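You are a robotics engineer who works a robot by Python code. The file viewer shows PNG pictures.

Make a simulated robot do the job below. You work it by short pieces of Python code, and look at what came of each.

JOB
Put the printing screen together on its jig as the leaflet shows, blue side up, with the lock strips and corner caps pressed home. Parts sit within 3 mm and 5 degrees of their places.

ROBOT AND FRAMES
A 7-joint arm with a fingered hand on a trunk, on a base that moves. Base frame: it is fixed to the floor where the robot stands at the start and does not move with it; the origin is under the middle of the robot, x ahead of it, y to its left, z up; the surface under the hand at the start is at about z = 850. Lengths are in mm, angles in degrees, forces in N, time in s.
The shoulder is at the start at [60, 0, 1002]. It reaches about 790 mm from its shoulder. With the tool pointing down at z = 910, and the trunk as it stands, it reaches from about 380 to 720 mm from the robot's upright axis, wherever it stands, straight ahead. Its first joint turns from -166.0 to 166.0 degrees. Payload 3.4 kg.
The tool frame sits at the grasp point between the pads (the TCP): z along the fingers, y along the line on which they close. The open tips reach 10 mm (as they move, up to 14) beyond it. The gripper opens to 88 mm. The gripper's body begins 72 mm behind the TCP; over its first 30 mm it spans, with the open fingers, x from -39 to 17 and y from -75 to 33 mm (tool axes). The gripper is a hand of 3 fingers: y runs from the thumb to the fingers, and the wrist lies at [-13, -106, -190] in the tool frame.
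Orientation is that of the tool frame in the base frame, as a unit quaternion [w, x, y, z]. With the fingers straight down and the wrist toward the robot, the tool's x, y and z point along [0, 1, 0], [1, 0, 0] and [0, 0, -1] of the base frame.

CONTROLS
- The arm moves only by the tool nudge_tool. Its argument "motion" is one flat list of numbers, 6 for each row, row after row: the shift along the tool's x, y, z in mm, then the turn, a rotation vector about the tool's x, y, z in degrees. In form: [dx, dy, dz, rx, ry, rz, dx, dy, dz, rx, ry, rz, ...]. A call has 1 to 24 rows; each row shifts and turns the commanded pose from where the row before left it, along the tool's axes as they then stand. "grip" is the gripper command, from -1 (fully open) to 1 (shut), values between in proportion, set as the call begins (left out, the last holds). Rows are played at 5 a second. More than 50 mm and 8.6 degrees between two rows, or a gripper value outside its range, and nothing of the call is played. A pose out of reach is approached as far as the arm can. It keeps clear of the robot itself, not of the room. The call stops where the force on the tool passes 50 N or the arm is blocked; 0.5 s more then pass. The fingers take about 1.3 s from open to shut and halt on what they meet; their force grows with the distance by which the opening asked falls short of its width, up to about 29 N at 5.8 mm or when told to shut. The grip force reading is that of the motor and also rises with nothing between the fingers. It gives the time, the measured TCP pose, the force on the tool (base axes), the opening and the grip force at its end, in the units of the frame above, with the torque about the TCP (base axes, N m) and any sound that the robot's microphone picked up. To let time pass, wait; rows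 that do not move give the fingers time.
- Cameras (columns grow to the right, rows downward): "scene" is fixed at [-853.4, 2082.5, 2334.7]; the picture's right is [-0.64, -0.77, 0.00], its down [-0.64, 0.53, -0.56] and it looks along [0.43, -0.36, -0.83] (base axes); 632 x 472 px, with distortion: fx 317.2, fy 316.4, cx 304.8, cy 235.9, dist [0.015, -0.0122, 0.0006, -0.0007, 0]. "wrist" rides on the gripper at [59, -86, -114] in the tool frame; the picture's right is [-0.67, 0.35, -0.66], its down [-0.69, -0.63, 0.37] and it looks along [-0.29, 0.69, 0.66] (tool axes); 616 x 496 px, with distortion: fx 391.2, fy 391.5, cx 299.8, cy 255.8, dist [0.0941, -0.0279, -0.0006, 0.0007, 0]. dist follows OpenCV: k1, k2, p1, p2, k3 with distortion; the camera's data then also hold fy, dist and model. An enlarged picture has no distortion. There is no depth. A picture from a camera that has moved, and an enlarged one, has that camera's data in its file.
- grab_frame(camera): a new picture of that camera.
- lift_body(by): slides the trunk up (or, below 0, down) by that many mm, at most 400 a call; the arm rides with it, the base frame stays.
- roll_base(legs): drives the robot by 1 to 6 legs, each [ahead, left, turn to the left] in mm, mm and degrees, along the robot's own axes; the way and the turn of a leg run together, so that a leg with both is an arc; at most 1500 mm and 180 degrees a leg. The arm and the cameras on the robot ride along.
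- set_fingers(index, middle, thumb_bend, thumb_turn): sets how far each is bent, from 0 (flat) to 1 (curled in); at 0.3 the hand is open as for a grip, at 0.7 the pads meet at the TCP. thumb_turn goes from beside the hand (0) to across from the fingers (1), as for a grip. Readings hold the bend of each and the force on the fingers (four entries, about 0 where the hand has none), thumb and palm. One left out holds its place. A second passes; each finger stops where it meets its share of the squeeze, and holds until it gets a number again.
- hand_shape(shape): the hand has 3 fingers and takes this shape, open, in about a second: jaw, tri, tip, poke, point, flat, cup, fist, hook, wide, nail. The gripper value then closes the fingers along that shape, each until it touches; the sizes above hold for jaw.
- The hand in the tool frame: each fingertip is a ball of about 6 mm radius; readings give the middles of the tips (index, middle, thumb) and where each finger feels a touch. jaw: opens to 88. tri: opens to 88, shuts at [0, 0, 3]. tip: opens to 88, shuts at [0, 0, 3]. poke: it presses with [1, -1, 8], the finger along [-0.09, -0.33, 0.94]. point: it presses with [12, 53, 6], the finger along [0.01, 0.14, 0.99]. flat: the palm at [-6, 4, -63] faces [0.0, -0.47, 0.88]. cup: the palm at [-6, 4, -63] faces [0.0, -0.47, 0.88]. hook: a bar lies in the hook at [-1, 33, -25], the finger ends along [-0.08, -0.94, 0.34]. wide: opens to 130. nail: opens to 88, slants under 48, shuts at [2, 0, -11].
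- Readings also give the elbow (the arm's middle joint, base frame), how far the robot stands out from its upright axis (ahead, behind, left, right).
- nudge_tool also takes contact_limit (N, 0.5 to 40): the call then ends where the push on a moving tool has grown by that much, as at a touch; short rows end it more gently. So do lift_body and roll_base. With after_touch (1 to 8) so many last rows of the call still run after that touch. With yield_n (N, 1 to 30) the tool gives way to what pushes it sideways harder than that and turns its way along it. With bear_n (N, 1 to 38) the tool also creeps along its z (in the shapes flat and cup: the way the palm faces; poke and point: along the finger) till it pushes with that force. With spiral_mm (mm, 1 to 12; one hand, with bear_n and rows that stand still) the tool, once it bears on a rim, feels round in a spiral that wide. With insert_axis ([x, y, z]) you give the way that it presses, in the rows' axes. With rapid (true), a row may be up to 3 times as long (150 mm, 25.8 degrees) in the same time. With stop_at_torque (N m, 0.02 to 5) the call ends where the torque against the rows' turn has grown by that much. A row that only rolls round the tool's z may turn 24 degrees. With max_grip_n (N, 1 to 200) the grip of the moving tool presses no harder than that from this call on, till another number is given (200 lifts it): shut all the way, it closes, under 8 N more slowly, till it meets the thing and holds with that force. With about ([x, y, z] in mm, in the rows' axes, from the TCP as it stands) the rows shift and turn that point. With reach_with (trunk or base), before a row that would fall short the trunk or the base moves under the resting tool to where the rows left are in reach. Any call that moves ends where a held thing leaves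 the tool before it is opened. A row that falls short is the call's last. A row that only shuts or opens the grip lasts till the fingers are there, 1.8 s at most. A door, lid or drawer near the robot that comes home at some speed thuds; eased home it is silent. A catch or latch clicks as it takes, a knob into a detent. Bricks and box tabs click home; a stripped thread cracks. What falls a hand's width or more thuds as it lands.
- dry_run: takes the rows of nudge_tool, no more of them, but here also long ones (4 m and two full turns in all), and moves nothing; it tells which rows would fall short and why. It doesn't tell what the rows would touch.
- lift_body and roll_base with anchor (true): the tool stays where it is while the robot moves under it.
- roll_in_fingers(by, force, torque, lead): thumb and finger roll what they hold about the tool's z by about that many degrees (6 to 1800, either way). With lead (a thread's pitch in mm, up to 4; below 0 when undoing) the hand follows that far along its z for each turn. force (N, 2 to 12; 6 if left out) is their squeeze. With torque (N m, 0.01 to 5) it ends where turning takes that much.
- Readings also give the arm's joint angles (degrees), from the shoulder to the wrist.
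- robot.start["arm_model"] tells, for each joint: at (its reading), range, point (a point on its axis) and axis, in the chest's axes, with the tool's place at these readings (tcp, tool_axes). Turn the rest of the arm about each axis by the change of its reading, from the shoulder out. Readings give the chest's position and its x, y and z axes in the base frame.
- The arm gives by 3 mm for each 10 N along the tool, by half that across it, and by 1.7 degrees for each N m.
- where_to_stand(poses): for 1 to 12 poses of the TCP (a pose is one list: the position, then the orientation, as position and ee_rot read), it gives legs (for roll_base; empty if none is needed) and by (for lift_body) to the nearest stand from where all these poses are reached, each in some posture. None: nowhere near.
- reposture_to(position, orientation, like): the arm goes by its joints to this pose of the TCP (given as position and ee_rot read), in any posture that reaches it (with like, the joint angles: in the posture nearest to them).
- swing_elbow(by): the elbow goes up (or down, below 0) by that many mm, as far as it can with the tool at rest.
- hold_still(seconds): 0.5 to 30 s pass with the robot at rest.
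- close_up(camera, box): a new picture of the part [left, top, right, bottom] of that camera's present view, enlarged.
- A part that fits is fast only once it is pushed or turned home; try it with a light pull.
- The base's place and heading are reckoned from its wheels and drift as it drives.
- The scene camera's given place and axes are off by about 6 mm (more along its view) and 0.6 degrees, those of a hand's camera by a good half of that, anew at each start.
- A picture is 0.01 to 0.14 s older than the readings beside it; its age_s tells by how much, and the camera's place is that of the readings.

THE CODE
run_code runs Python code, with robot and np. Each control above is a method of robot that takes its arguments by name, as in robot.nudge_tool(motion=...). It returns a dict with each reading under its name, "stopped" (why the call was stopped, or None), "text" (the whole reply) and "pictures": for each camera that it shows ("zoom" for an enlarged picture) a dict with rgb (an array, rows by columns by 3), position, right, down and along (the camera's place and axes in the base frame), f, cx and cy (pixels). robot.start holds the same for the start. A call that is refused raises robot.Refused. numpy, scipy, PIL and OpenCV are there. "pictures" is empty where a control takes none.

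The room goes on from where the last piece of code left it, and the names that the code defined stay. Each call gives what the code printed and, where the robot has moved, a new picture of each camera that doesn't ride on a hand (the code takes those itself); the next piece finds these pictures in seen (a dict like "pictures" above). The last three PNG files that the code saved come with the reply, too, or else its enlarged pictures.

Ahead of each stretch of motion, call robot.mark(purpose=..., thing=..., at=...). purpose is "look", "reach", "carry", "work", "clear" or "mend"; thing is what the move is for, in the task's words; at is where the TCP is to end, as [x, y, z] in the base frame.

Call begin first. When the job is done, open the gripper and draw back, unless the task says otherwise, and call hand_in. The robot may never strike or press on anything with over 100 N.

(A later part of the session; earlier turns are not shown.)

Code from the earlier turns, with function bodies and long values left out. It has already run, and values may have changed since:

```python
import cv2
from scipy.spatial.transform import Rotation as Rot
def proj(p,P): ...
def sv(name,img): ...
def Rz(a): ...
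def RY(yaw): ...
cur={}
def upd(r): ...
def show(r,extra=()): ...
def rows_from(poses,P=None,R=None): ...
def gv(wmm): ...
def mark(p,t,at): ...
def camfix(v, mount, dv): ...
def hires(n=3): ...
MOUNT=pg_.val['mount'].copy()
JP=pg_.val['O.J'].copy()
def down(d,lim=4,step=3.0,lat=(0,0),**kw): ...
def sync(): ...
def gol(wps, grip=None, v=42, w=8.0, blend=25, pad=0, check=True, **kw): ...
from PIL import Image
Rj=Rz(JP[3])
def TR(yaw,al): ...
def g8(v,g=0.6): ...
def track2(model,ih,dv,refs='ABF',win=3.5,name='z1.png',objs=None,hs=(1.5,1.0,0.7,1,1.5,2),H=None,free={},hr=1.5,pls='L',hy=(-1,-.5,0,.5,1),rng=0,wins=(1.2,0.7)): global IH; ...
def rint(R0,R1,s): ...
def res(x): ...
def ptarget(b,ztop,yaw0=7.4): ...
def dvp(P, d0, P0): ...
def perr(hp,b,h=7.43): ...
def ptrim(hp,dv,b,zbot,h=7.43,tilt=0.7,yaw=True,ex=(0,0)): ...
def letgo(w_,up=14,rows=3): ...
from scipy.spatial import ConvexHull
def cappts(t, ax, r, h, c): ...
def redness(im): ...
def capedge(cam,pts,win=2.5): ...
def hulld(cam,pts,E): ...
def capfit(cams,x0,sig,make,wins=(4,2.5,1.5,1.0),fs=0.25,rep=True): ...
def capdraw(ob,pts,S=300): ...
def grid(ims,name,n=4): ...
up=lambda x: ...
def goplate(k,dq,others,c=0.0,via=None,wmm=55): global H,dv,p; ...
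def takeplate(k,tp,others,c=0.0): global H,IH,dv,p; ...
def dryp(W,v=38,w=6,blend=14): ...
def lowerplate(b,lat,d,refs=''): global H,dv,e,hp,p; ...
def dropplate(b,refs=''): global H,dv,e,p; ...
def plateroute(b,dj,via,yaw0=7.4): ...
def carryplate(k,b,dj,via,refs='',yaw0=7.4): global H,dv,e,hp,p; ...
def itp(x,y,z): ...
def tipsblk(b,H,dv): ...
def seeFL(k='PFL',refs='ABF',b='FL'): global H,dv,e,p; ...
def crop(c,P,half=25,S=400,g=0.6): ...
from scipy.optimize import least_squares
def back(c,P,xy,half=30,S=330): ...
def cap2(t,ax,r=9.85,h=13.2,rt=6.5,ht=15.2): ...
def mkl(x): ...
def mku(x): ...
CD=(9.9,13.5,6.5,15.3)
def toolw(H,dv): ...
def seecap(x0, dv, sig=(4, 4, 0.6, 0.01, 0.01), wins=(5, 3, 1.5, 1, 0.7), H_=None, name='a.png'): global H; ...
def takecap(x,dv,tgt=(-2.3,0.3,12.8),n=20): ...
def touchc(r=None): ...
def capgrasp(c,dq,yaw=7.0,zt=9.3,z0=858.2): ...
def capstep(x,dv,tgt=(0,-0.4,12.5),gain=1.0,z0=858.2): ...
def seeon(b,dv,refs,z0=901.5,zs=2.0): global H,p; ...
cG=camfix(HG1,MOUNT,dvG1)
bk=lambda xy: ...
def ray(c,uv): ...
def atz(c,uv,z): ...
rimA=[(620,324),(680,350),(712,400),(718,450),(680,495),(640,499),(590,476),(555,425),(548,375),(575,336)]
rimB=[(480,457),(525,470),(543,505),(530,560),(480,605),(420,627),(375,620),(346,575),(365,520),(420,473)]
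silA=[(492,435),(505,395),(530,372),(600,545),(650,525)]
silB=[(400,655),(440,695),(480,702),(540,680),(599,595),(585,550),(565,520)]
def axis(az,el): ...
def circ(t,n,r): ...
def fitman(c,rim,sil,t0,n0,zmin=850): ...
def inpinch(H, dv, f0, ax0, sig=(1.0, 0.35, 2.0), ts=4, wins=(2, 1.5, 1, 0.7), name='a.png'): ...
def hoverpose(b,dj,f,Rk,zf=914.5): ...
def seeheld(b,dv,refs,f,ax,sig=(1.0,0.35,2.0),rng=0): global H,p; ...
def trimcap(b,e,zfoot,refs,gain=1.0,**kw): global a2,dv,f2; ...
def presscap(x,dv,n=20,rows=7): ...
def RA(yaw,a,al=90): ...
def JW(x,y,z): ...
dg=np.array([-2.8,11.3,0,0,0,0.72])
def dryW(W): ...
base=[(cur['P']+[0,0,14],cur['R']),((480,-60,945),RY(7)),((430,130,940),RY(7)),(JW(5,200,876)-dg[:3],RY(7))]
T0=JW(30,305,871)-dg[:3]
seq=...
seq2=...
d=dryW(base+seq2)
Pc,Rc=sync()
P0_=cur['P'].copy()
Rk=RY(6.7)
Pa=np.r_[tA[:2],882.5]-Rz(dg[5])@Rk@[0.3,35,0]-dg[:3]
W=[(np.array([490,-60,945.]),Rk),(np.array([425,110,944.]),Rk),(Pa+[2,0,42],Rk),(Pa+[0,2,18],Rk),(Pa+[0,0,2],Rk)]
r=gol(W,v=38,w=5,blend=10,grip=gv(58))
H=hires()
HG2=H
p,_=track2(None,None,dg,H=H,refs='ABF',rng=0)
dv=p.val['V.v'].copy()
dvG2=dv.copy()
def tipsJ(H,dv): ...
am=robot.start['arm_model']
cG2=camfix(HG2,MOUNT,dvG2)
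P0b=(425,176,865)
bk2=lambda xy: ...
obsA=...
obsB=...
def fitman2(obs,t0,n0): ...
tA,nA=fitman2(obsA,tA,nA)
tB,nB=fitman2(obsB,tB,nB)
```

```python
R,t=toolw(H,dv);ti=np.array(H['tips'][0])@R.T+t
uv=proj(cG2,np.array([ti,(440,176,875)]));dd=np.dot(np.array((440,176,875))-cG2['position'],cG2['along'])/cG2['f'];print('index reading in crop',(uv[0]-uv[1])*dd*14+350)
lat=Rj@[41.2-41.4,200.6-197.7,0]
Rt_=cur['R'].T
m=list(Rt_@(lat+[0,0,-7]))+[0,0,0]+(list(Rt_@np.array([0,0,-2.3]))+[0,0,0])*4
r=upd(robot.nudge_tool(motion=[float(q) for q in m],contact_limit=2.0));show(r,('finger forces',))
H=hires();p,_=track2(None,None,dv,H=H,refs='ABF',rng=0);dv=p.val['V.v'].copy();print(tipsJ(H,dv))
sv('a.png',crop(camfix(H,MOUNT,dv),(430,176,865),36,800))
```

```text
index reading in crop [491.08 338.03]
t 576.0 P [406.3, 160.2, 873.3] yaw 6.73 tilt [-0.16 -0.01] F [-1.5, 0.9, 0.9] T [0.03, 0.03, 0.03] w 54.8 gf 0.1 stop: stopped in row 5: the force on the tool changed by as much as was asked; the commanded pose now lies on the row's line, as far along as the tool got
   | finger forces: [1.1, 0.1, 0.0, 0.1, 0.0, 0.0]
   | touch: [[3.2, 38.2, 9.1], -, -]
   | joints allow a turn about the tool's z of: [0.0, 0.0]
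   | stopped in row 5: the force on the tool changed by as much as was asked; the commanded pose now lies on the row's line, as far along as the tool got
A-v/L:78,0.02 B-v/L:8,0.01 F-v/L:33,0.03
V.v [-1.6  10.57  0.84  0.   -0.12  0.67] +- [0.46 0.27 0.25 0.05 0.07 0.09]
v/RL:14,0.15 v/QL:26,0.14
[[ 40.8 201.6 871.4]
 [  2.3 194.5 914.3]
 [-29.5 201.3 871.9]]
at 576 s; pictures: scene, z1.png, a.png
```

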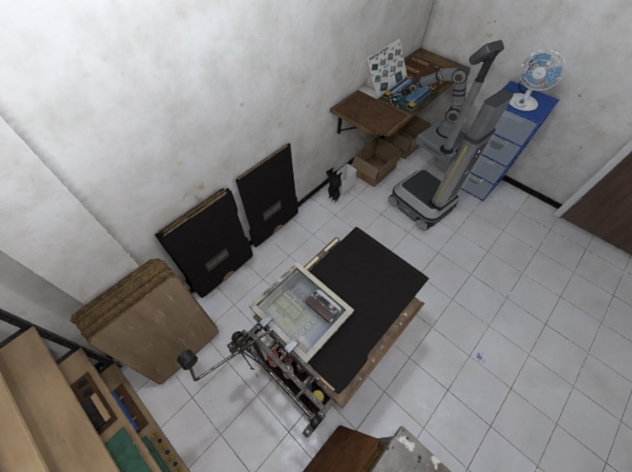

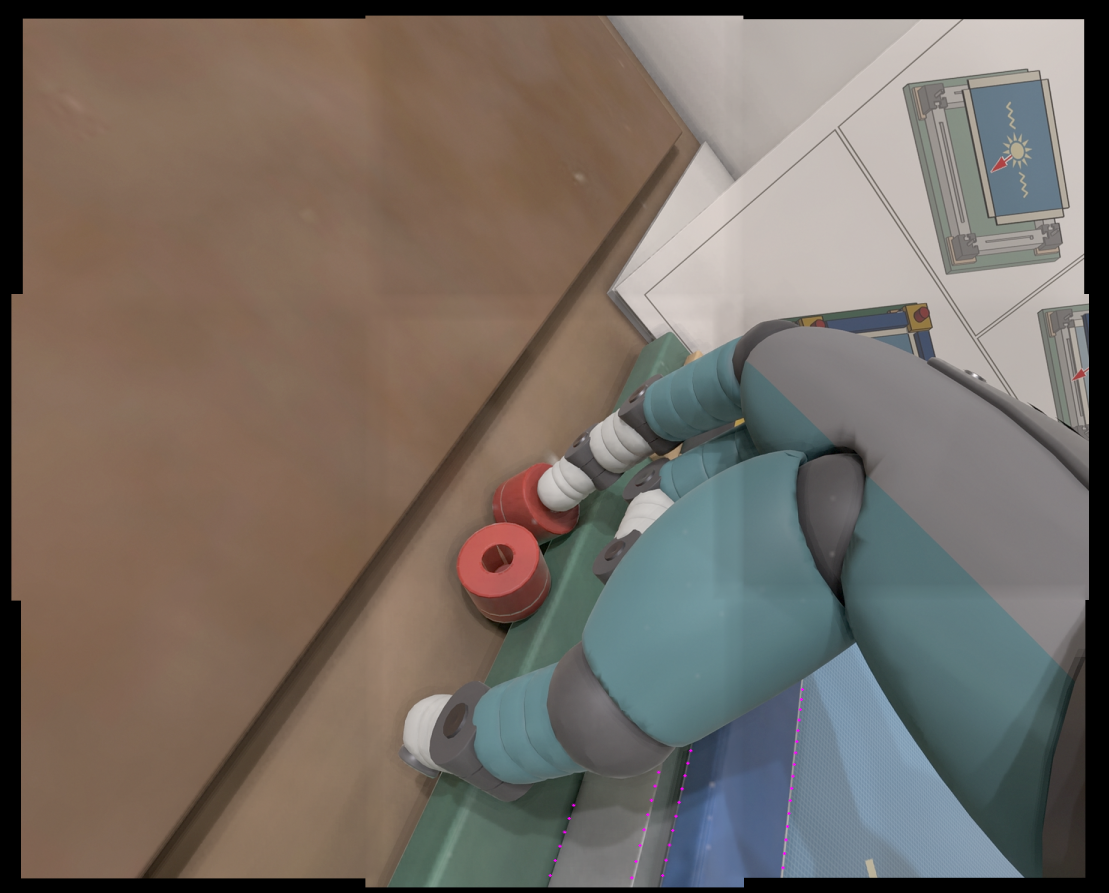

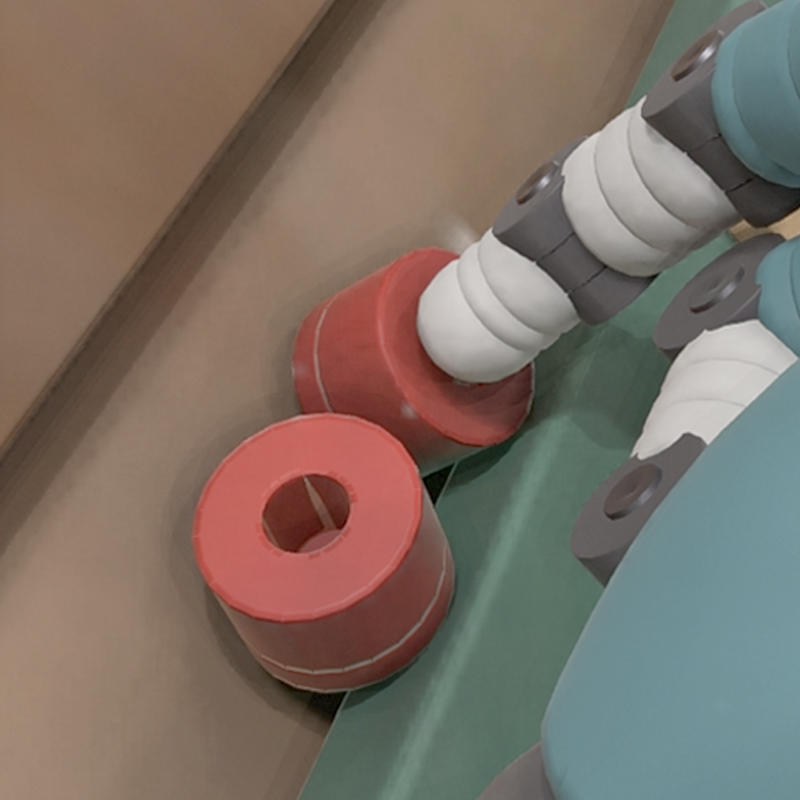

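```python
def rowsJ(L):
    Rt_=cur['R'].T;return [float(q) for d in L for q in list(Rt_@(Rj@np.array(d,float)))+[0,0,0]]
r=upd(robot.nudge_tool(motion=rowsJ([(-1.2,-0.4,1.6),(-2.0,-0.6,0)]+[(0,0,-1.0)]*4),contact_limit=2.0));show(r,('finger forces',))
H=hires();p,_=track2(None,None,dv,H=H,refs='ABF',rng=0,name=None);dv=p.val['V.v'].copy();print(tipsJ(H,dv))
sv('a.png',crop(camfix(H,MOUNT,dv),(430,176,865),36,800))
```

```text
t 577.8 P [403.6, 160.1, 873.7] yaw 6.73 tilt [-0.16 -0.01] F [0.0, 0.8, 1.2] T [0.01, -0.03, -0.02] w 56.7 gf 0.1 stop: stopped in row 6: the force on the tool changed by as much as was asked; the commanded pose now lies on the row's line, as far along as the tool got
   | finger forces: [1.1, 0.0, 0.0, 0.1, 0.0, 0.1]
   | touch: [[2.9, 38.2, 8.4], -, -]
   | joints allow a turn about the tool's z of: [0.0, 0.0]
   | stopped in row 6: the force on the tool changed by as much as was asked; the commanded pose now lies on the row's line, as far along as the tool got
A-v/L:81,0.02 B-v/L:6,0.02 F-v/L:33,0.02
V.v [-1.75 10.61  0.66  0.09 -0.05  0.65] +- [0.47 0.28 0.26 0.05 0.07 0.09]
v/RL:14,0.19 v/QL:26,0.13
[[ 37.8 201.6 871.6]
 [ -0.6 194.5 914.4]
 [-33.  202.6 872.1]]
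at 578 s; pictures: scene, a.png
```

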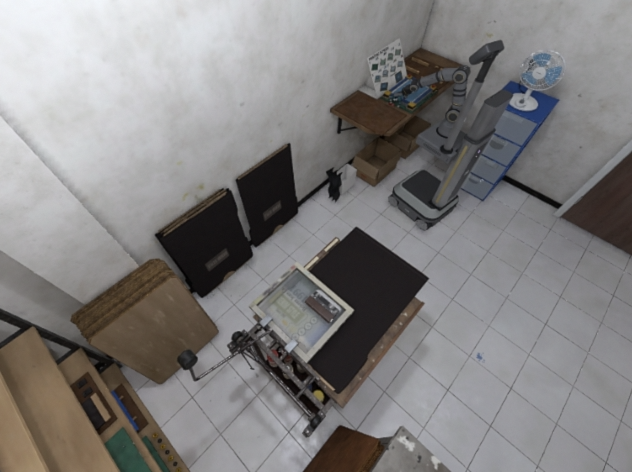

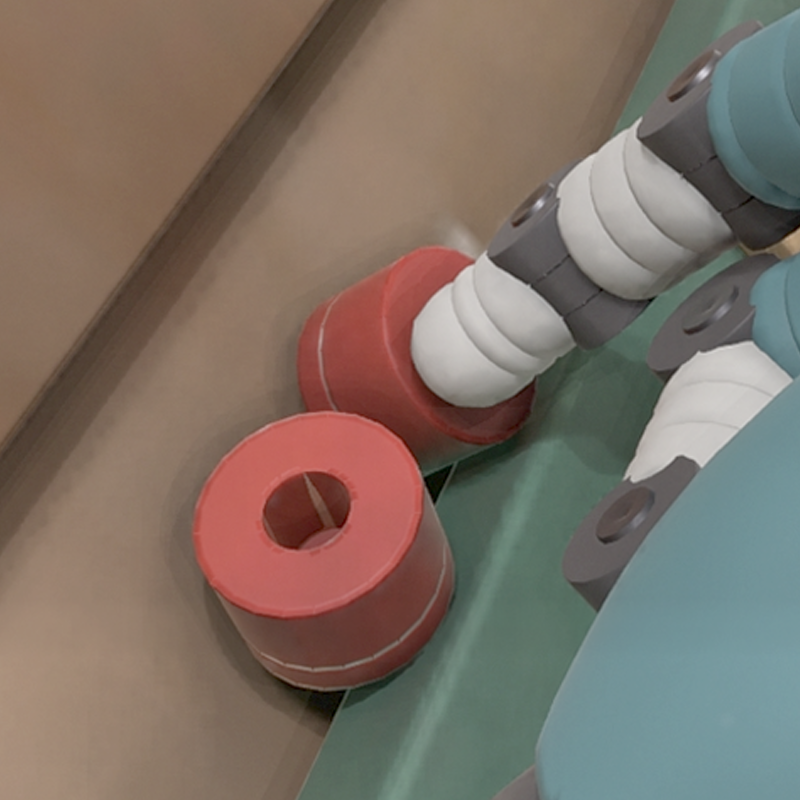

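```python
mark('mend','corner cap',cur['P']+Rj@[19,6,0])
r=upd(robot.nudge_tool(motion=rowsJ([(1.0,-0.6,-0.5),(2.5,0,0),(3.5,1.0,0),(4,1.8,0),(4,1.8,0),(3.5,1.5,0),(2,0.8,0)]),bear_n=2.0));show(r,('finger forces',))
H=hires();p,_=track2(None,None,dv,H=H,refs='ABF',rng=0,name=None);dv=p.val['V.v'].copy();print(tipsJ(H,dv));HG3=H;dvG3=dv.copy()
sv('a.png',crop(camfix(H,MOUNT,dv),(438,180,865),42,900))
```

```text
t 579.8 P [424.3, 169.0, 873.7] yaw 6.65 tilt [-0.15 -0.17] F [-0.4, -0.5, 2.0] T [0.0, -0.06, -0.01] w 56.7 gf 0.0 stop: None
   | finger forces: [1.6, 0.0, 0.1, 0.0, 0.1, 0.0]
   | touch: [[-0.5, 37.4, 7.9], -, -]
   | joints allow a turn about the tool's z of: [0.0, 0.0]
A-v/L:68,0.03 B-v/L:2,0.01 F-v/L:24,0.01
V.v [-3.09 10.57  0.24  0.05  0.09  0.7 ] +- [0.48 0.25 0.25 0.06 0.07 0.09]
v/RL:17,0.09 v/QL:27,0.27
[[ 58.7 208.2 871.5]
 [ 19.8 200.9 914.3]
 [-11.9 207.3 872.5]]
at 580 s; pictures: scene, a.png
```

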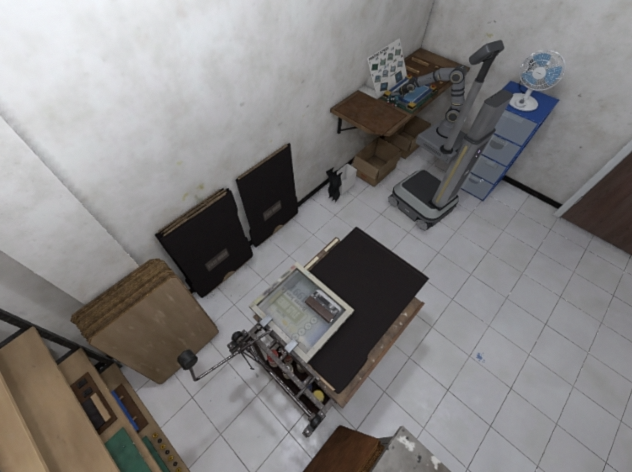

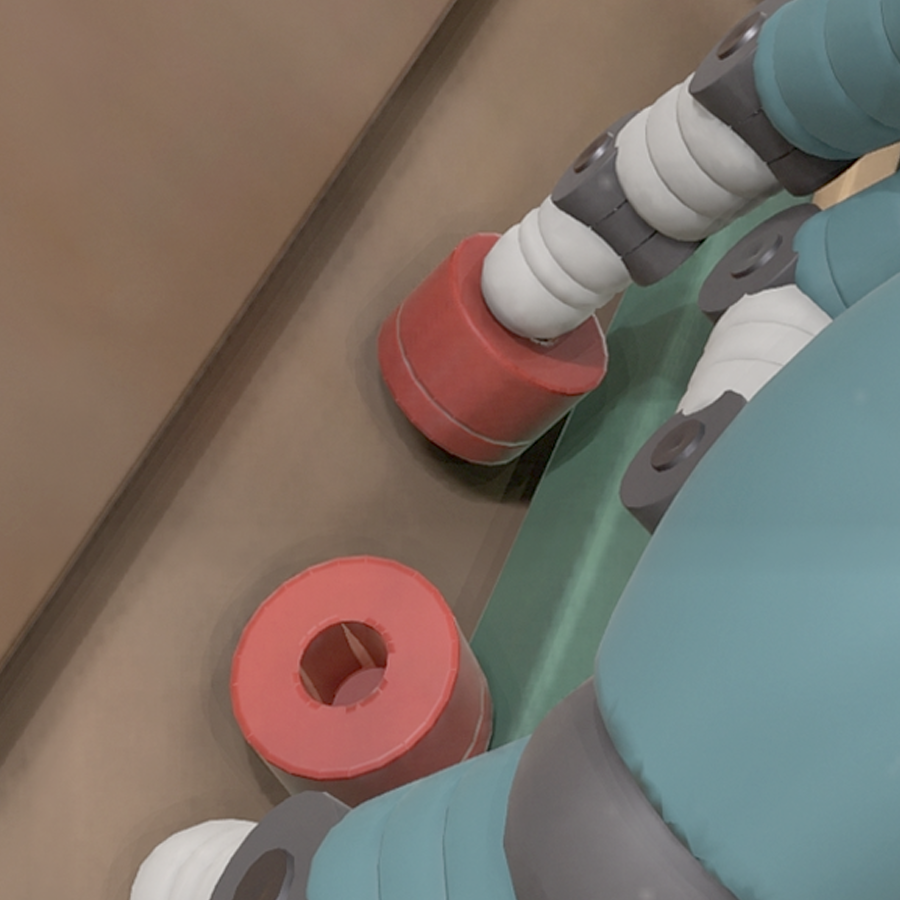

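```python
Pc,Rc=sync();P0_=cur['P'].copy()
r=upd(robot.nudge_tool(motion=rows_from([(Pc+[0,0,8.5],Rc)],Pc,Rc)));show(r)
mB=tB-nB*5.8;mB[2]+=0.7;print(mB,Rj.T@(mB-JP[:3]))
yawB=7.44+9
RB=RY(yawB-dv[5]);PB=mB-RY(yawB)@[0.2,-0.4,2.6]-dv[:3]
mark('reach','corner cap',PB)
Pc,Rc=sync()
Ph=PB+[0,1,15]
r=upd(robot.nudge_tool(motion=rows_from([((Pc+Ph)/2+[0,0,1],RY(yawB-5)),(Ph,RB)],Pc,Rc),grip=gv(29)));show(r,('fingertips',))
H=hires();p,_=track2(None,None,dv,H=H,refs='ABF',rng=0,name=None);dv=p.val['V.v'].copy();print(tipsJ(H,dv));HG4=H;dvG4=dv.copy()
sv('a.png',crop(camfix(H,MOUNT,dv),(430,180,865),45,900))
```

```text
t 580.5 P [424.6, 169.6, 880.5] yaw 6.65 tilt [-0.08 -0.09] F [-0.2, -0.1, -0.5] T [0.0, -0.01, 0.02] w 56.4 gf 0.0 stop: None
   | joints allow a turn about the tool's z of: [0.0, 0.0]
[414.92 172.45 862.39] [ 15.99 201.62  -5.64]
t 581.5 P [419.2, 163.4, 879.5] yaw 15.78 tilt [ 0.14 -0.39] F [-0.2, 0.4, -0.1] T [-0.02, 0.01, 0.0] w 30.7 gf 3.7 stop: None
   | fingertips: [[0.1, 20.7, 3.0], [-6.9, -3.2, -40.0], [-0.6, -21.9, 3.4]]
   | joints allow a turn about the tool's z of: [0.0, 0.0]
A-v/L:47,0.04 F-v/L:13,0.01
V.v [-2.13 11.03 -0.12  0.04  0.    0.66] +- [0.44 0.22 0.26 0.08 0.07 0.08]
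v/J:1,0.45 v/RL:16,0.05 v/M:21,0.31 v/QL:28,0.16
[[ 38.8 206.7 876.6]
 [ 16.  195.9 919.5]
 [ -3.2 199.4 876. ]]
at 581 s; pictures: scene, a.png
```

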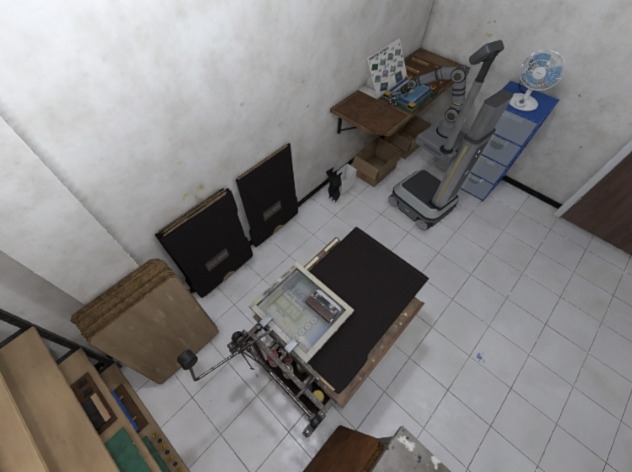

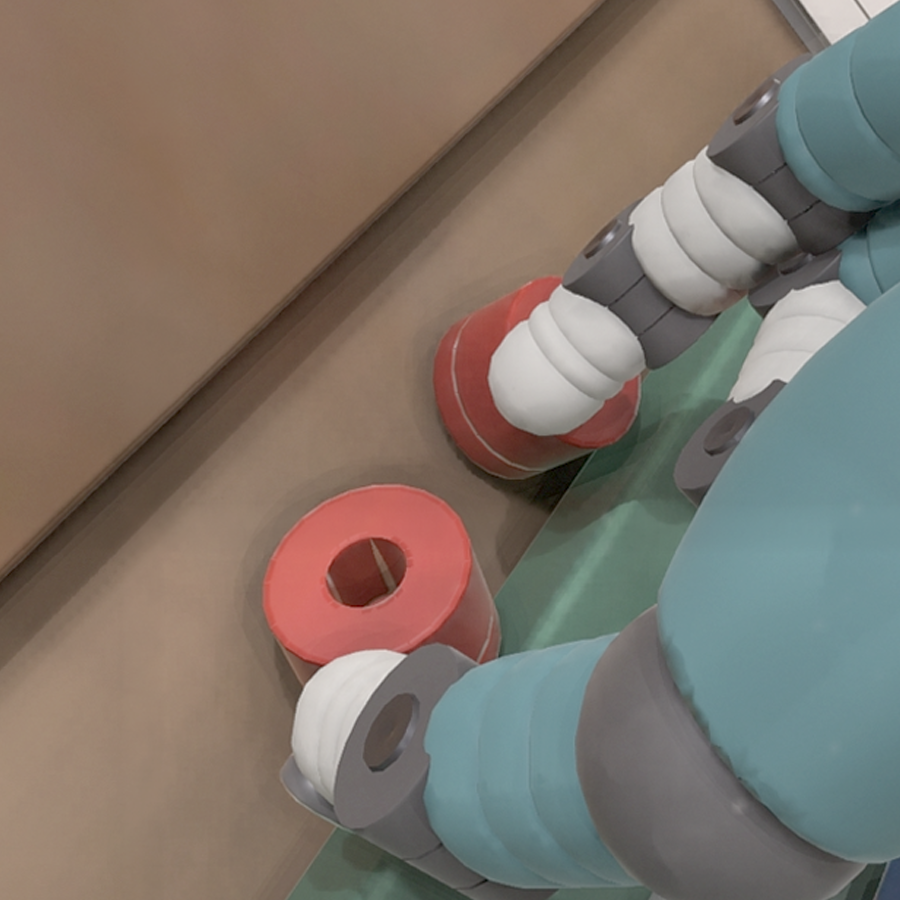

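```python
def fitfree(H,dv,t0,n0,sig=(1.5,1.5,1.5),ts=(3,3),wins=(3,2,1,0.7),name='a.png',zmin=None):
    # t0: centre of the open face, n0: direction of the hole's mouth (world)
    c=camfix(H,MOUNT,np.array(dv,float));n0=np.array(n0,float)/np.linalg.norm(n0)
    u=np.cross([0,0,1],n0) if abs(n0[2])<0.95 else np.array([1.,0,0]);u=u-n0*(u@n0);u/=np.linalg.norm(u);v=np.cross(n0,u)
    nf=lambda x:Rot.from_rotvec(x[3]*u+x[4]*v,degrees=True).apply(n0)
    mk=lambda x:cap2(x[:3]+7*nf(x),-nf(x),*CD)
    x,ob=capfit([c],np.r_[np.array(t0)-7*n0,0,0],tuple(sig)+tuple(ts),mk,wins=wins)
    n=nf(x);t=x[:3]+7*n;P=mk(x)
    a=capdraw(ob,P,600)[0];b=cv2.resize(g8(H),(int(600*H['rgb'].shape[1]/H['rgb'].shape[0]),600),interpolation=cv2.INTER_AREA)
    uv=proj(c,P);m=uv[ConvexHull(uv).vertices].mean(0);k=600/(2*20/ob[0][2])
    for rr,zz in ((3.9,0),(9.75,0),(9.9,9.7)):
        q=(proj(c,circ(t-n*zz,n if abs(n[0])<0.9 else n,rr))-m)*k+300
        for s in q[::3]:cv2.circle(a,(int(s[0]),int(s[1])),1,(255,255,0),-1)
    sv(name,np.hstack([a,b]));R,tt=toolw(H,dv)
    print('mid',x[:3].round(1),'jig',(Rj.T@(x[:3]-JP[:3])).round(1)[:2],'n',n.round(2),'az %.1f from up %.1f'%(np.degrees(np.arctan2(n[1],n[0])),np.degrees(np.arccos(n[2]))),'zmin %.1f'%P[:,2].min(),'| tool mid',((x[:3]-tt)@R).round(2),'n',(n@R).round(2))
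    return t,n
r=upd(robot.nudge_tool(motion=rowsJ([(-1.4,-0.9,-3.5)]+[(0,0,-3.5)]*3),contact_limit=2.5));show(r,('finger forces','fingertips'))
H=hires();p,_=track2(None,None,dv,H=H,refs='ABF',rng=0,name=None);dv=p.val['V.v'].copy();print(tipsJ(H,dv))
tB2,nB2=fitfree(H,dv,tB+[0,0,0.7],nB,ts=(1,1),sig=(1,1,0.6))
```

```text
t 582.8 P [416.4, 162.7, 866.8] yaw 15.69 tilt [ 0.3  -0.37] F [0.5, 0.7, 0.9] T [0.03, 0.01, -0.02] w 29.9 gf 0.1 stop: None
   | finger forces: [0.0, 0.0, 0.1, 0.1, 0.0, 0.0]
   | fingertips: [[-0.5, 20.5, 2.5], [-6.9, -3.2, -40.0], [-0.9, -21.0, 3.4]]
   | joints allow a turn about the tool's z of: [0.0, 0.0]
A-v/L:42,0.03 F-v/L:22,0.01
V.v [-1.1  10.25 -0.13 -0.01  0.04  0.66] +- [0.5  0.26 0.25 0.08 0.07 0.09]
v/RL:16,0.16 v/QL:33,0.12
[[ 36.9 204.6 864. ]
 [ 14.2 194.4 906.3]
 [ -4.1 197.8 862.8]]
[414.76 171.83 861.75   0.17  -0.11] [(44, 0.19)]
mid [414.8 171.8 861.7] jig [ 15.8 201. ] n [-0.33  0.73  0.6 ] az 114.6 from up 53.0 zmin 850.2 | tool mid [-0.75 -0.92  4.62] n [ 0.79 -0.11 -0.6 ]
at 583 s; pictures: scene, a.png
```

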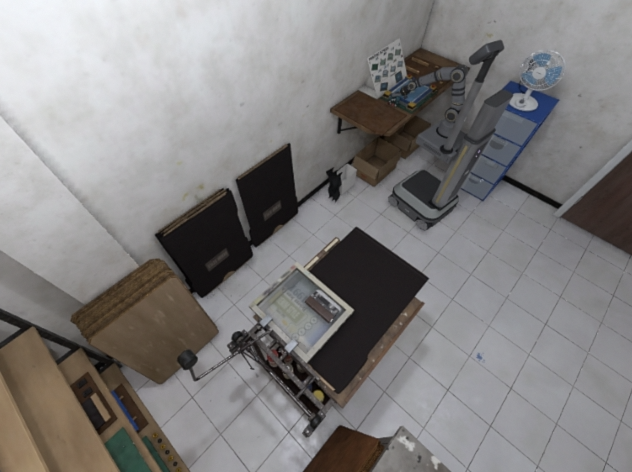

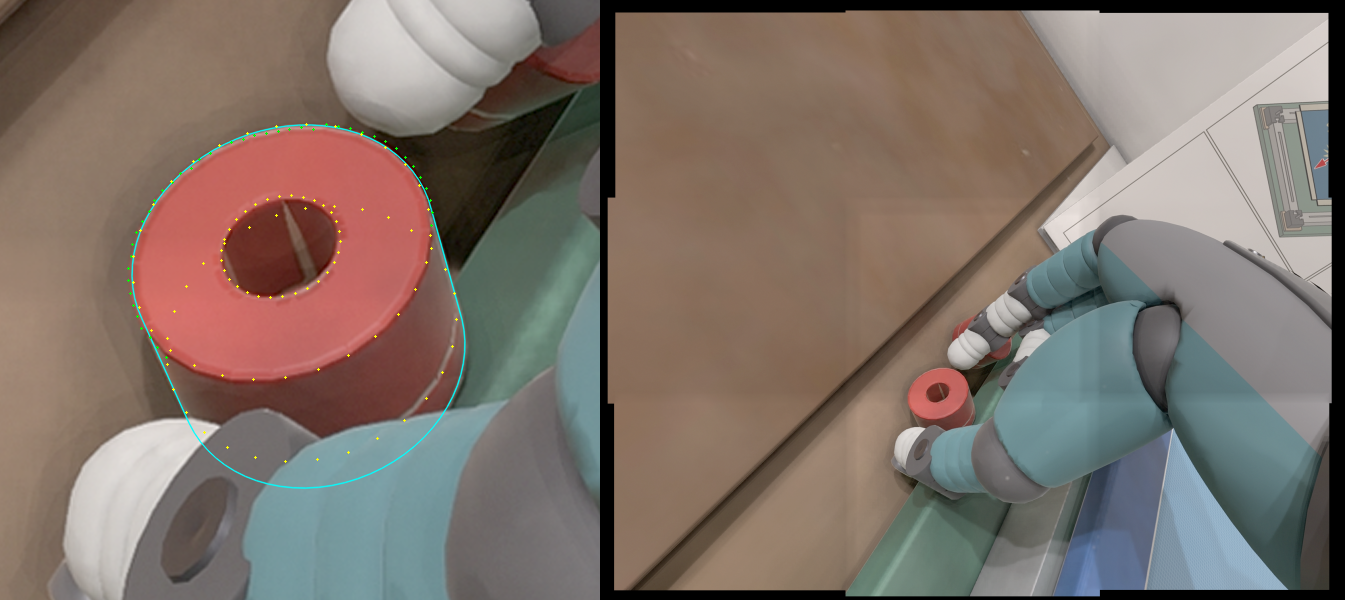

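```python
r=upd(robot.nudge_tool(motion=[0.0,-0.3,1.3,0,0,0]+[0.0]*6*7,grip=1.0,max_grip_n=5));show(r,('finger forces','fingertips'))
H=hires()
tB2,nB2=fitfree(H,dv,tB2,nB2,ts=(4,4),sig=(1,1,1))
```

```text
t 584.5 P [417.9, 162.5, 865.2] yaw 15.69 tilt [ 0.3  -0.37] F [-0.4, 0.2, -0.9] T [-0.02, -0.01, 0.0] w 17.0 gf 4.6 stop: None
   | mean force: [-0.29, 0.06, 0.37]
   | finger forces: [4.7, 0.1, 0.1, 0.1, 4.4, 0.1]
   | fingertips: [[-0.2, 14.4, 3.3], [-7.1, -3.0, -46.1], [0.3, -13.2, 1.8]]
   | touch: [[0.0, 11.4, 1.8], -, [0.0, -8.9, 1.1]]
   | joints allow a turn about the tool's z of: [0.0, 0.0]
[415.51 172.33 864.7   -5.07  -7.1 ] [(40, 0.03)]
mid [415.5 172.3 864.7] jig [ 16.6 201.4] n [-0.19  0.72  0.67] az 105.1 from up 48.3 zmin 853.3 | tool mid [-0.01 -1.03  0.39] n [ 0.75  0.02 -0.66]
at 585 s; pictures: scene, a.png
```

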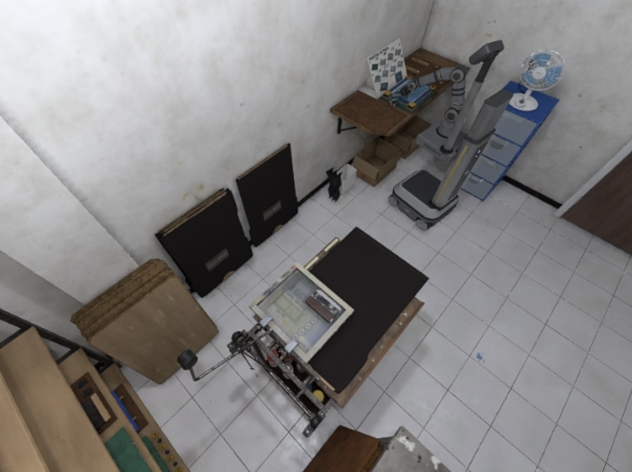

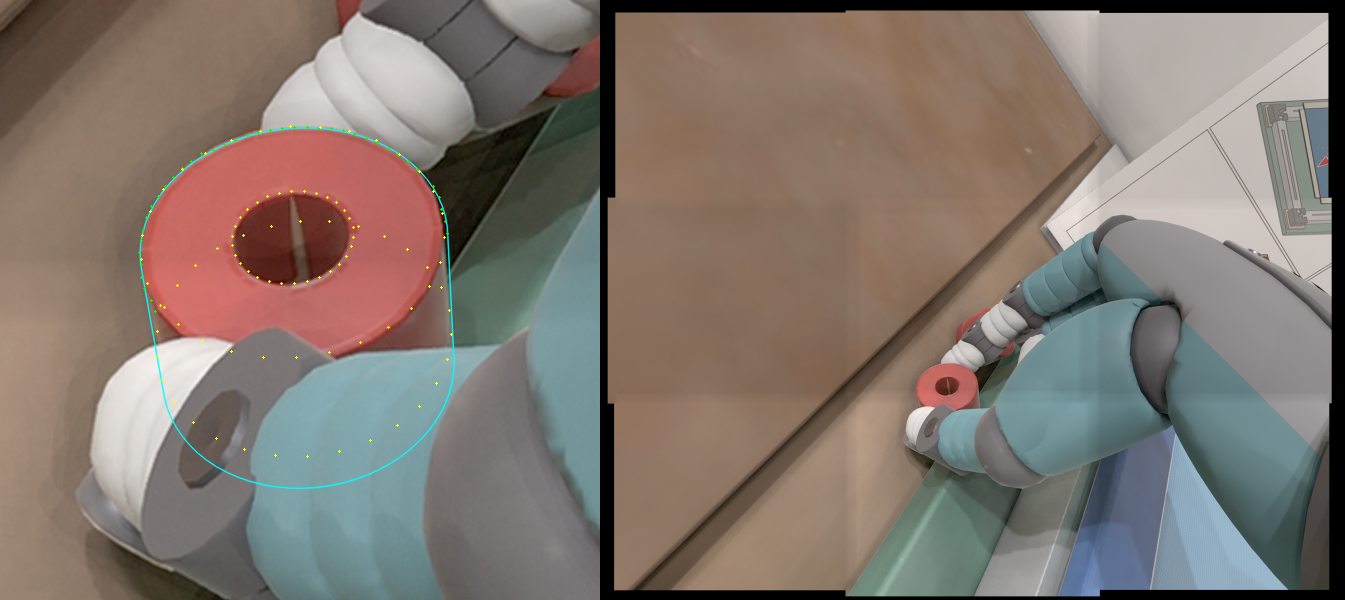

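```python
dt=np.array([-4.0,11.2,0,0,0,0.72])
AX=np.array([0.0,0.3,2.2])   # pinch centre in the tool frame
def axpose(Pw,yaw,a,d):
    return np.array(Pw,float)-RA(yaw,a)@AX-d[:3],RA(yaw-d[5],a)
TS=JW(30,305,868.1)
Pc,Rc=sync()
W=[(Pc+Rj@[0,2,10],Rc),(Pc+Rj@[0,10,26],RA(14,-5)),axpose(JW(26,270,898),10,-27,dt),axpose(TS+[0,-2,14],7.4,-41,dt),axpose(TS+[0,0,5],7.4,-42,dt)]
print(dryp(W,v=22,w=6,blend=8))
mark('mend','corner cap',W[-1][0]-[0,0,5])
r=gol(W,v=22,w=6,blend=8);print(r['fingertips'],r['finger forces'])
H=hires();R,t=toolw(H,dt)
tB2,nB2=fitfree(H,dt,t+R@([-0.6,0.3,1.8]+7*np.array([0.75,0.02,-0.66])),R@[0.75,0.02,-0.66],ts=(5,5),sig=(1,1,1))
```

```text
('every row is in reach', 10)
t 587.1 P [422.0, 267.1, 874.8] yaw 6.61 tilt [-41.53  -5.05] F [1.0, -1.0, 0.9] T [0.0, 0.02, 0.02] w 17.7 gf 2.8 stop: None
   | touch: [[-1.4, 10.1, 2.3], -, [-1.1, -8.9, 1.3]]
   | joints allow a turn about the tool's z of: [80.0, -110.0]
   aim [418.94 267.   874.73] rows 10 joints [-50.0, 34.2, -3.6, 88.9, -60.0, 62.9, 56.7]
[[-0.2, 14.4, 3.3], [-7.1, -3.0, -46.1], [-0.1, -13.8, 1.7]] [2.4, 0.0, 0.1, 0.0, 2.3, 0.0]
[419.12 275.3  874.51   2.38   0.36] [(44, 0.03)]
mid [419.1 275.3 874.5] jig [ 33.5 303.1] n [-0.11  0.99 -0.05] az 96.5 from up 92.9 zmin 864.3 | tool mid [-2.26  1.02  2.8 ] n [ 0.78  0.01 -0.63]
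at 587 s; pictures: scene, a.png
```

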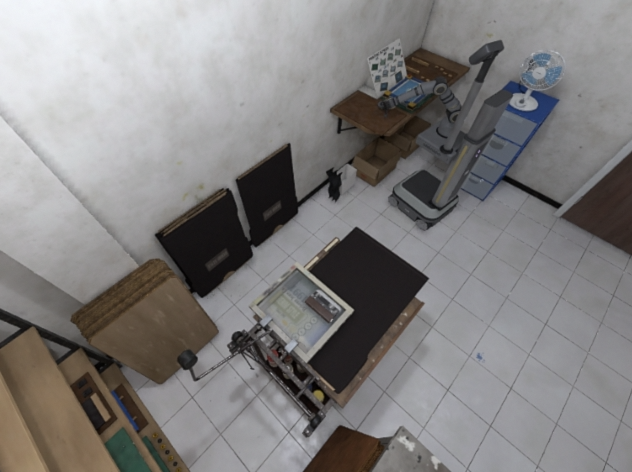

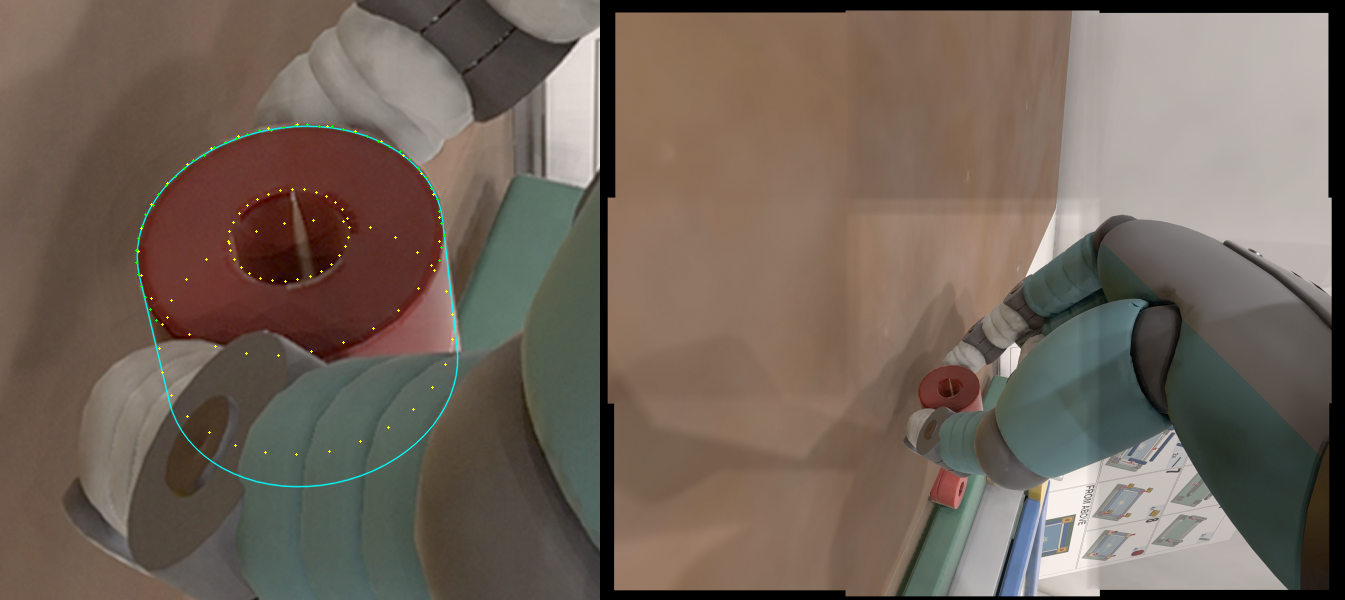

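```python
r=down(6.6,lim=2.0,step=2.2);print(r['finger forces'],r['fingertips'])
H=hires();R,t=toolw(H,dt)
tB2,nB2=fitfree(H,dt,t+R@([-2.2,1.0,2.8]+7*np.array([0.77,0.01,-0.64])),R@[0.77,0.01,-0.64],ts=(5,5),sig=(1,1,1))
```

```text
t 588.2 P [420.4, 267.1, 868.9] yaw 6.55 tilt [-41.55  -4.87] F [-0.1, -0.5, 0.9] T [0.02, 0.03, -0.05] w 17.7 gf 2.8 stop: None
   | touch: [[-0.3, 10.1, 1.9], -, [-0.5, -10.0, 2.2]]
   | joints allow a turn about the tool's z of: [80.0, -110.0]
[2.1, 0.0, 0.0, 0.1, 2.7, 0.0] [[-0.2, 14.4, 3.3], [-7.1, -3.0, -46.1], [-0.1, -13.8, 1.7]]
[417.87 274.97 868.44   0.95  -0.18] [(43, 0.04)]
mid [417.9 275.  868.4] jig [ 32.2 302.9] n [-0.11  0.99 -0.05] az 96.5 from up 93.0 zmin 858.2 | tool mid [-2.42  0.98  2.61] n [ 0.78  0.01 -0.63]
at 588 s; pictures: scene, a.png
```

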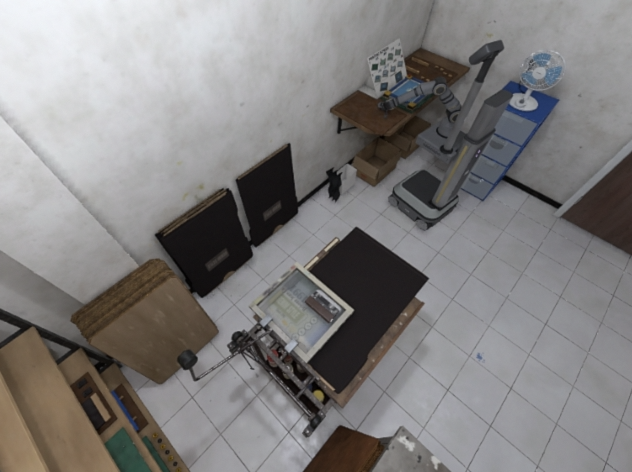

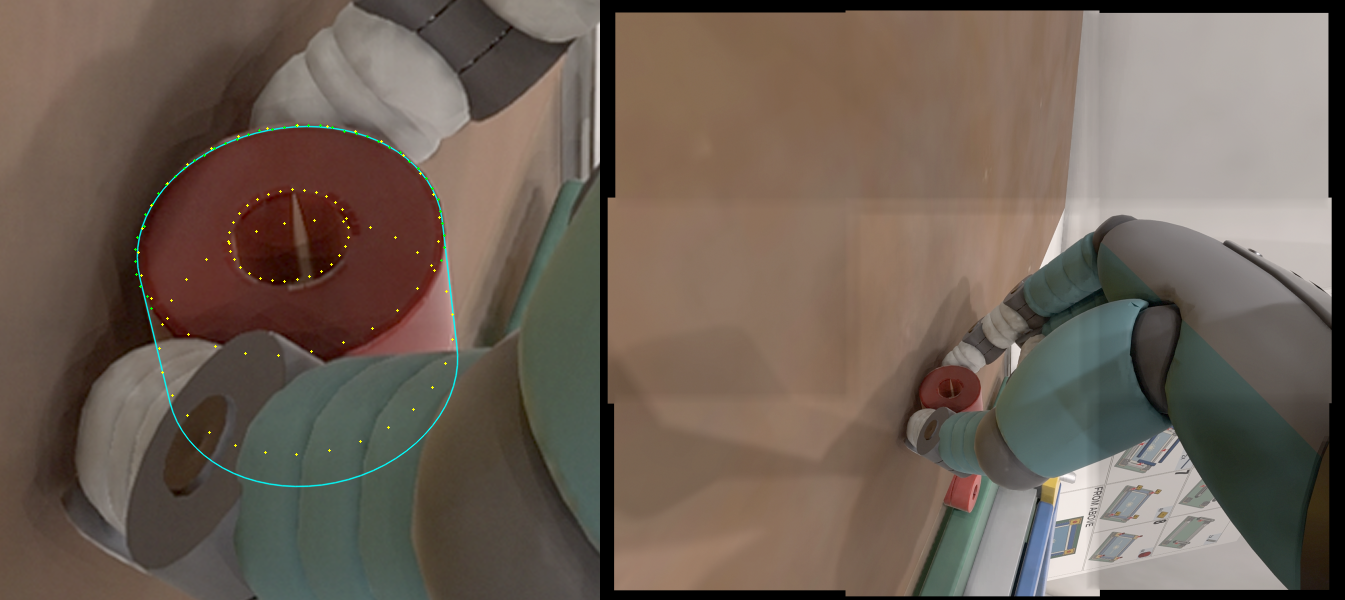

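```python
mid=tB2-7*nB2;mid[2]=868.1
Pc,Rc=sync()
ps=[(Pc,Rc),(Pc,Rc)]
A0=Pc+Rz(dt[5])@Rc@AX+dt[:3]
n=11
for i in range(1,n+1):
    s=i/n;a=-42+s*87;c=A0+(mid-A0)*min(1,2*s)+[0,0,3.5*min(1,3*s)]
    ps.append(axpose(c,7.0,a,dt))
mark('reach','corner cap',ps[-1][0])
m=rows_from(ps,Pc,Rc);print(robot.dry_run(motion=m)['text'][:100])
r=upd(robot.nudge_tool(motion=m,grip=gv(32)));show(r,('fingertips','joint angles'))
H=hires()
tB2,nB2=fitfree(H,dt,mid+7*np.r_[nB2[:2],0],np.r_[nB2[:2],0],ts=(0.3,10),sig=(4,3,1.2),wins=(6,4,2,1,0.7))
```

```text
every row is in reach
fingertips at the last pose, as now bent (base frame): [[436.0, 266.0, 871.0],
t 592.2 P [423.1, 262.4, 873.0] yaw 6.37 tilt [44.25  4.87] F [0.4, 0.3, -0.3] T [0.01, 0.0, 0.03] w 33.3 gf 0.0 stop: None
   | fingertips: [[0.3, 20.9, 2.5], [-6.8, -3.1, -39.9], [-0.2, -23.2, 2.0]]
   | joint angles: [47.8, 42.8, 69.6, 118.1, 11.8, 2.0, -4.3]
   | joints allow a turn about the tool's z of: [170.0, -190.0]
[419.4  277.02 866.97  -0.01   3.06] [(55, 0.04)]
mid [419.4 277.  867. ] jig [ 34.  304.7] n [-0.17  0.99  0.  ] az 99.6 from up 90.0 zmin 857.1 | tool mid [-2.02  1.02  6.9 ] n [ 0.71 -0.05  0.7 ]
at 592 s; pictures: scene, a.png
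```

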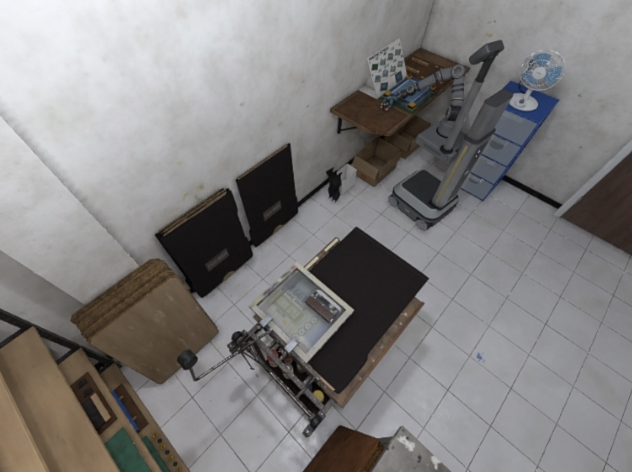

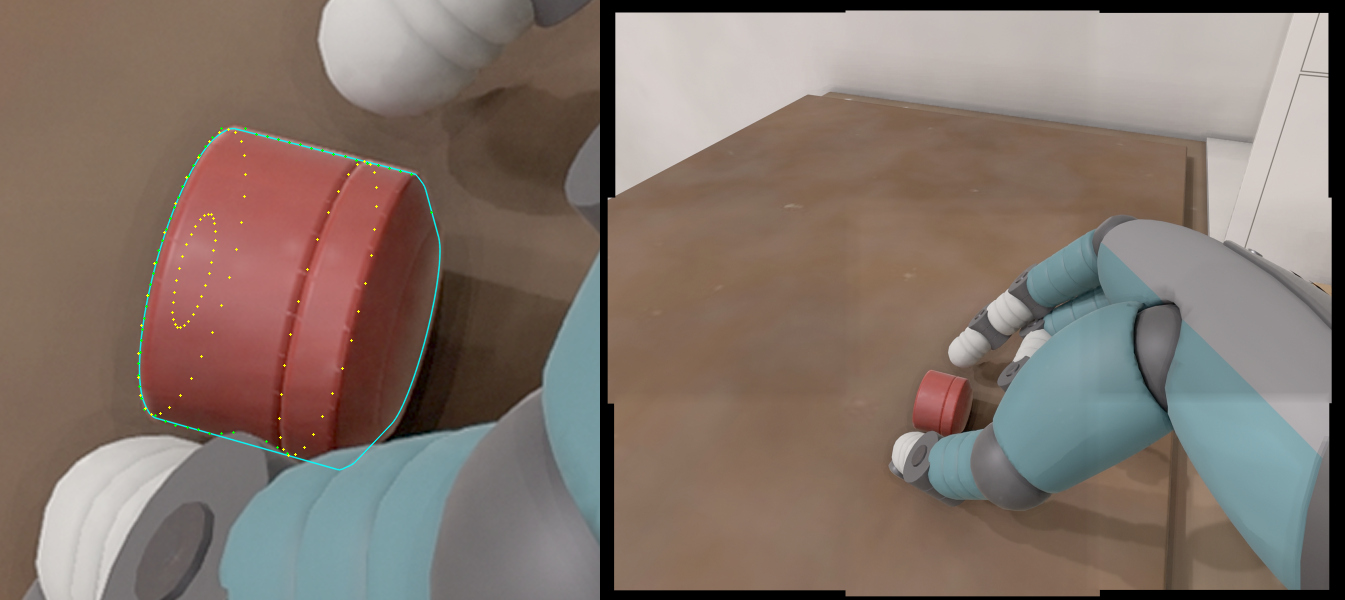

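```python
HG5=H
c=camfix(H,MOUNT,dt);midw=tB2-7*nB2
S=1100;im=crop(c,midw,15,S,g=0.55)
uv0=proj(c,midw[None])[0];dd=np.dot(midw-c['position'],c['along'])/c['f'];k=S/(2*15/dd)
for sc,col in ((0,(0,255,255)),(-1.5,(255,255,0))):
    rv=(midw-c['position']);rv/=np.linalg.norm(rv)
    P=cap2(tB2+rv*sc,-nB2,*CD);uv=(proj(c,P)-uv0)*k+S/2;hh=uv[ConvexHull(uv).vertices]
    for i in range(len(hh)):
        a,b=hh[i],hh[(i+1)%len(hh)];L=np.linalg.norm(b-a)
        for s in np.arange(0,L,25):q=a+(b-a)*s/L;cv2.circle(im,(int(q[0]),int(q[1])),1,col,-1)
sv('a.png',im)
```

```text
at 592 s; pictures: a.png
```

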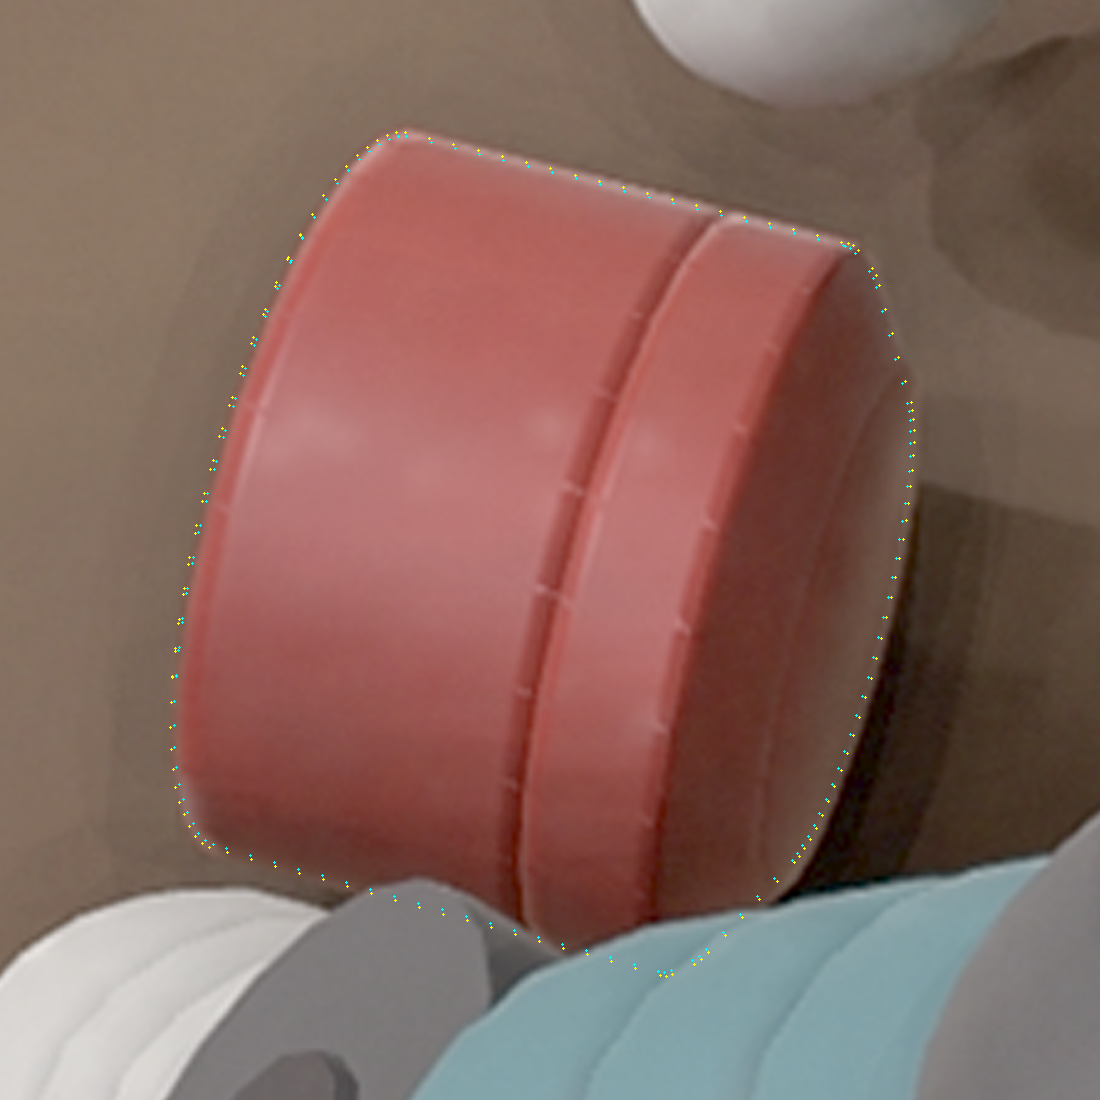

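```python
rv=(midw-c['position']);rv/=np.linalg.norm(rv);midc=midw-rv*1.0
def toaxis(midc,n,dv,a,off=0.8,gain=1.0):
    # bring the pinch line onto the cap's axis, 'off' mm past its middle toward the dome
    R,t=toolw(H,dv);yawc=np.degrees(np.arctan2(n[1],n[0]))-90
    yh=np.degrees(np.arctan2(R[1,1],R[0,1]));dR=Rz(np.clip(yawc-yh,-6,6))
    pin=t+R@np.array([0.0,-0.4,2.55]);d=(midc-off*n-pin)*gain
    Pc,Rc=sync();o=Rc@np.array([0.0,-0.4,2.55]);Pn=Pc+o+d-dR@o;print('step',d.round(2),'dyaw %.1f'%(yawc-yh))
    r=upd(robot.nudge_tool(motion=rows_from([(Pn,dR@Rc)],Pc,Rc),contact_limit=3));show(r,('fingertips',));return r
r=toaxis(midc,nB2,dt,45)
H=hires()
tB2,nB2=fitfree(H,dt,np.r_[midc[:2],868.0]+7*nB2,nB2,ts=(0.3,4),sig=(2,2,1.2),wins=(2,1,0.7))
```

```text
step [ 0.83  0.68 -3.72] dyaw 2.6
t 593.0 P [424.6, 262.4, 870.2] yaw 8.76 tilt [44.24  6.81] F [-0.3, 0.1, -0.4] T [-0.02, -0.01, -0.01] w 33.3 gf 0.0 stop: None
   | fingertips: [[0.3, 20.9, 2.5], [-6.8, -3.1, -39.9], [-0.2, -23.2, 2.0]]
   | joints allow a turn about the tool's z of: [160.0, -160.0]
[419.22 276.18 868.13   0.01  -0.45] [(58, 0.04)]
mid [419.2 276.2 868.1] jig [ 33.7 303.9] n [-0.16  0.99  0.  ] az 99.1 from up 90.0 zmin 858.2 | tool mid [ 0.33 -0.79  3.3 ] n [0.71 0.01 0.7 ]
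at 593 s; pictures: scene, a.png
```

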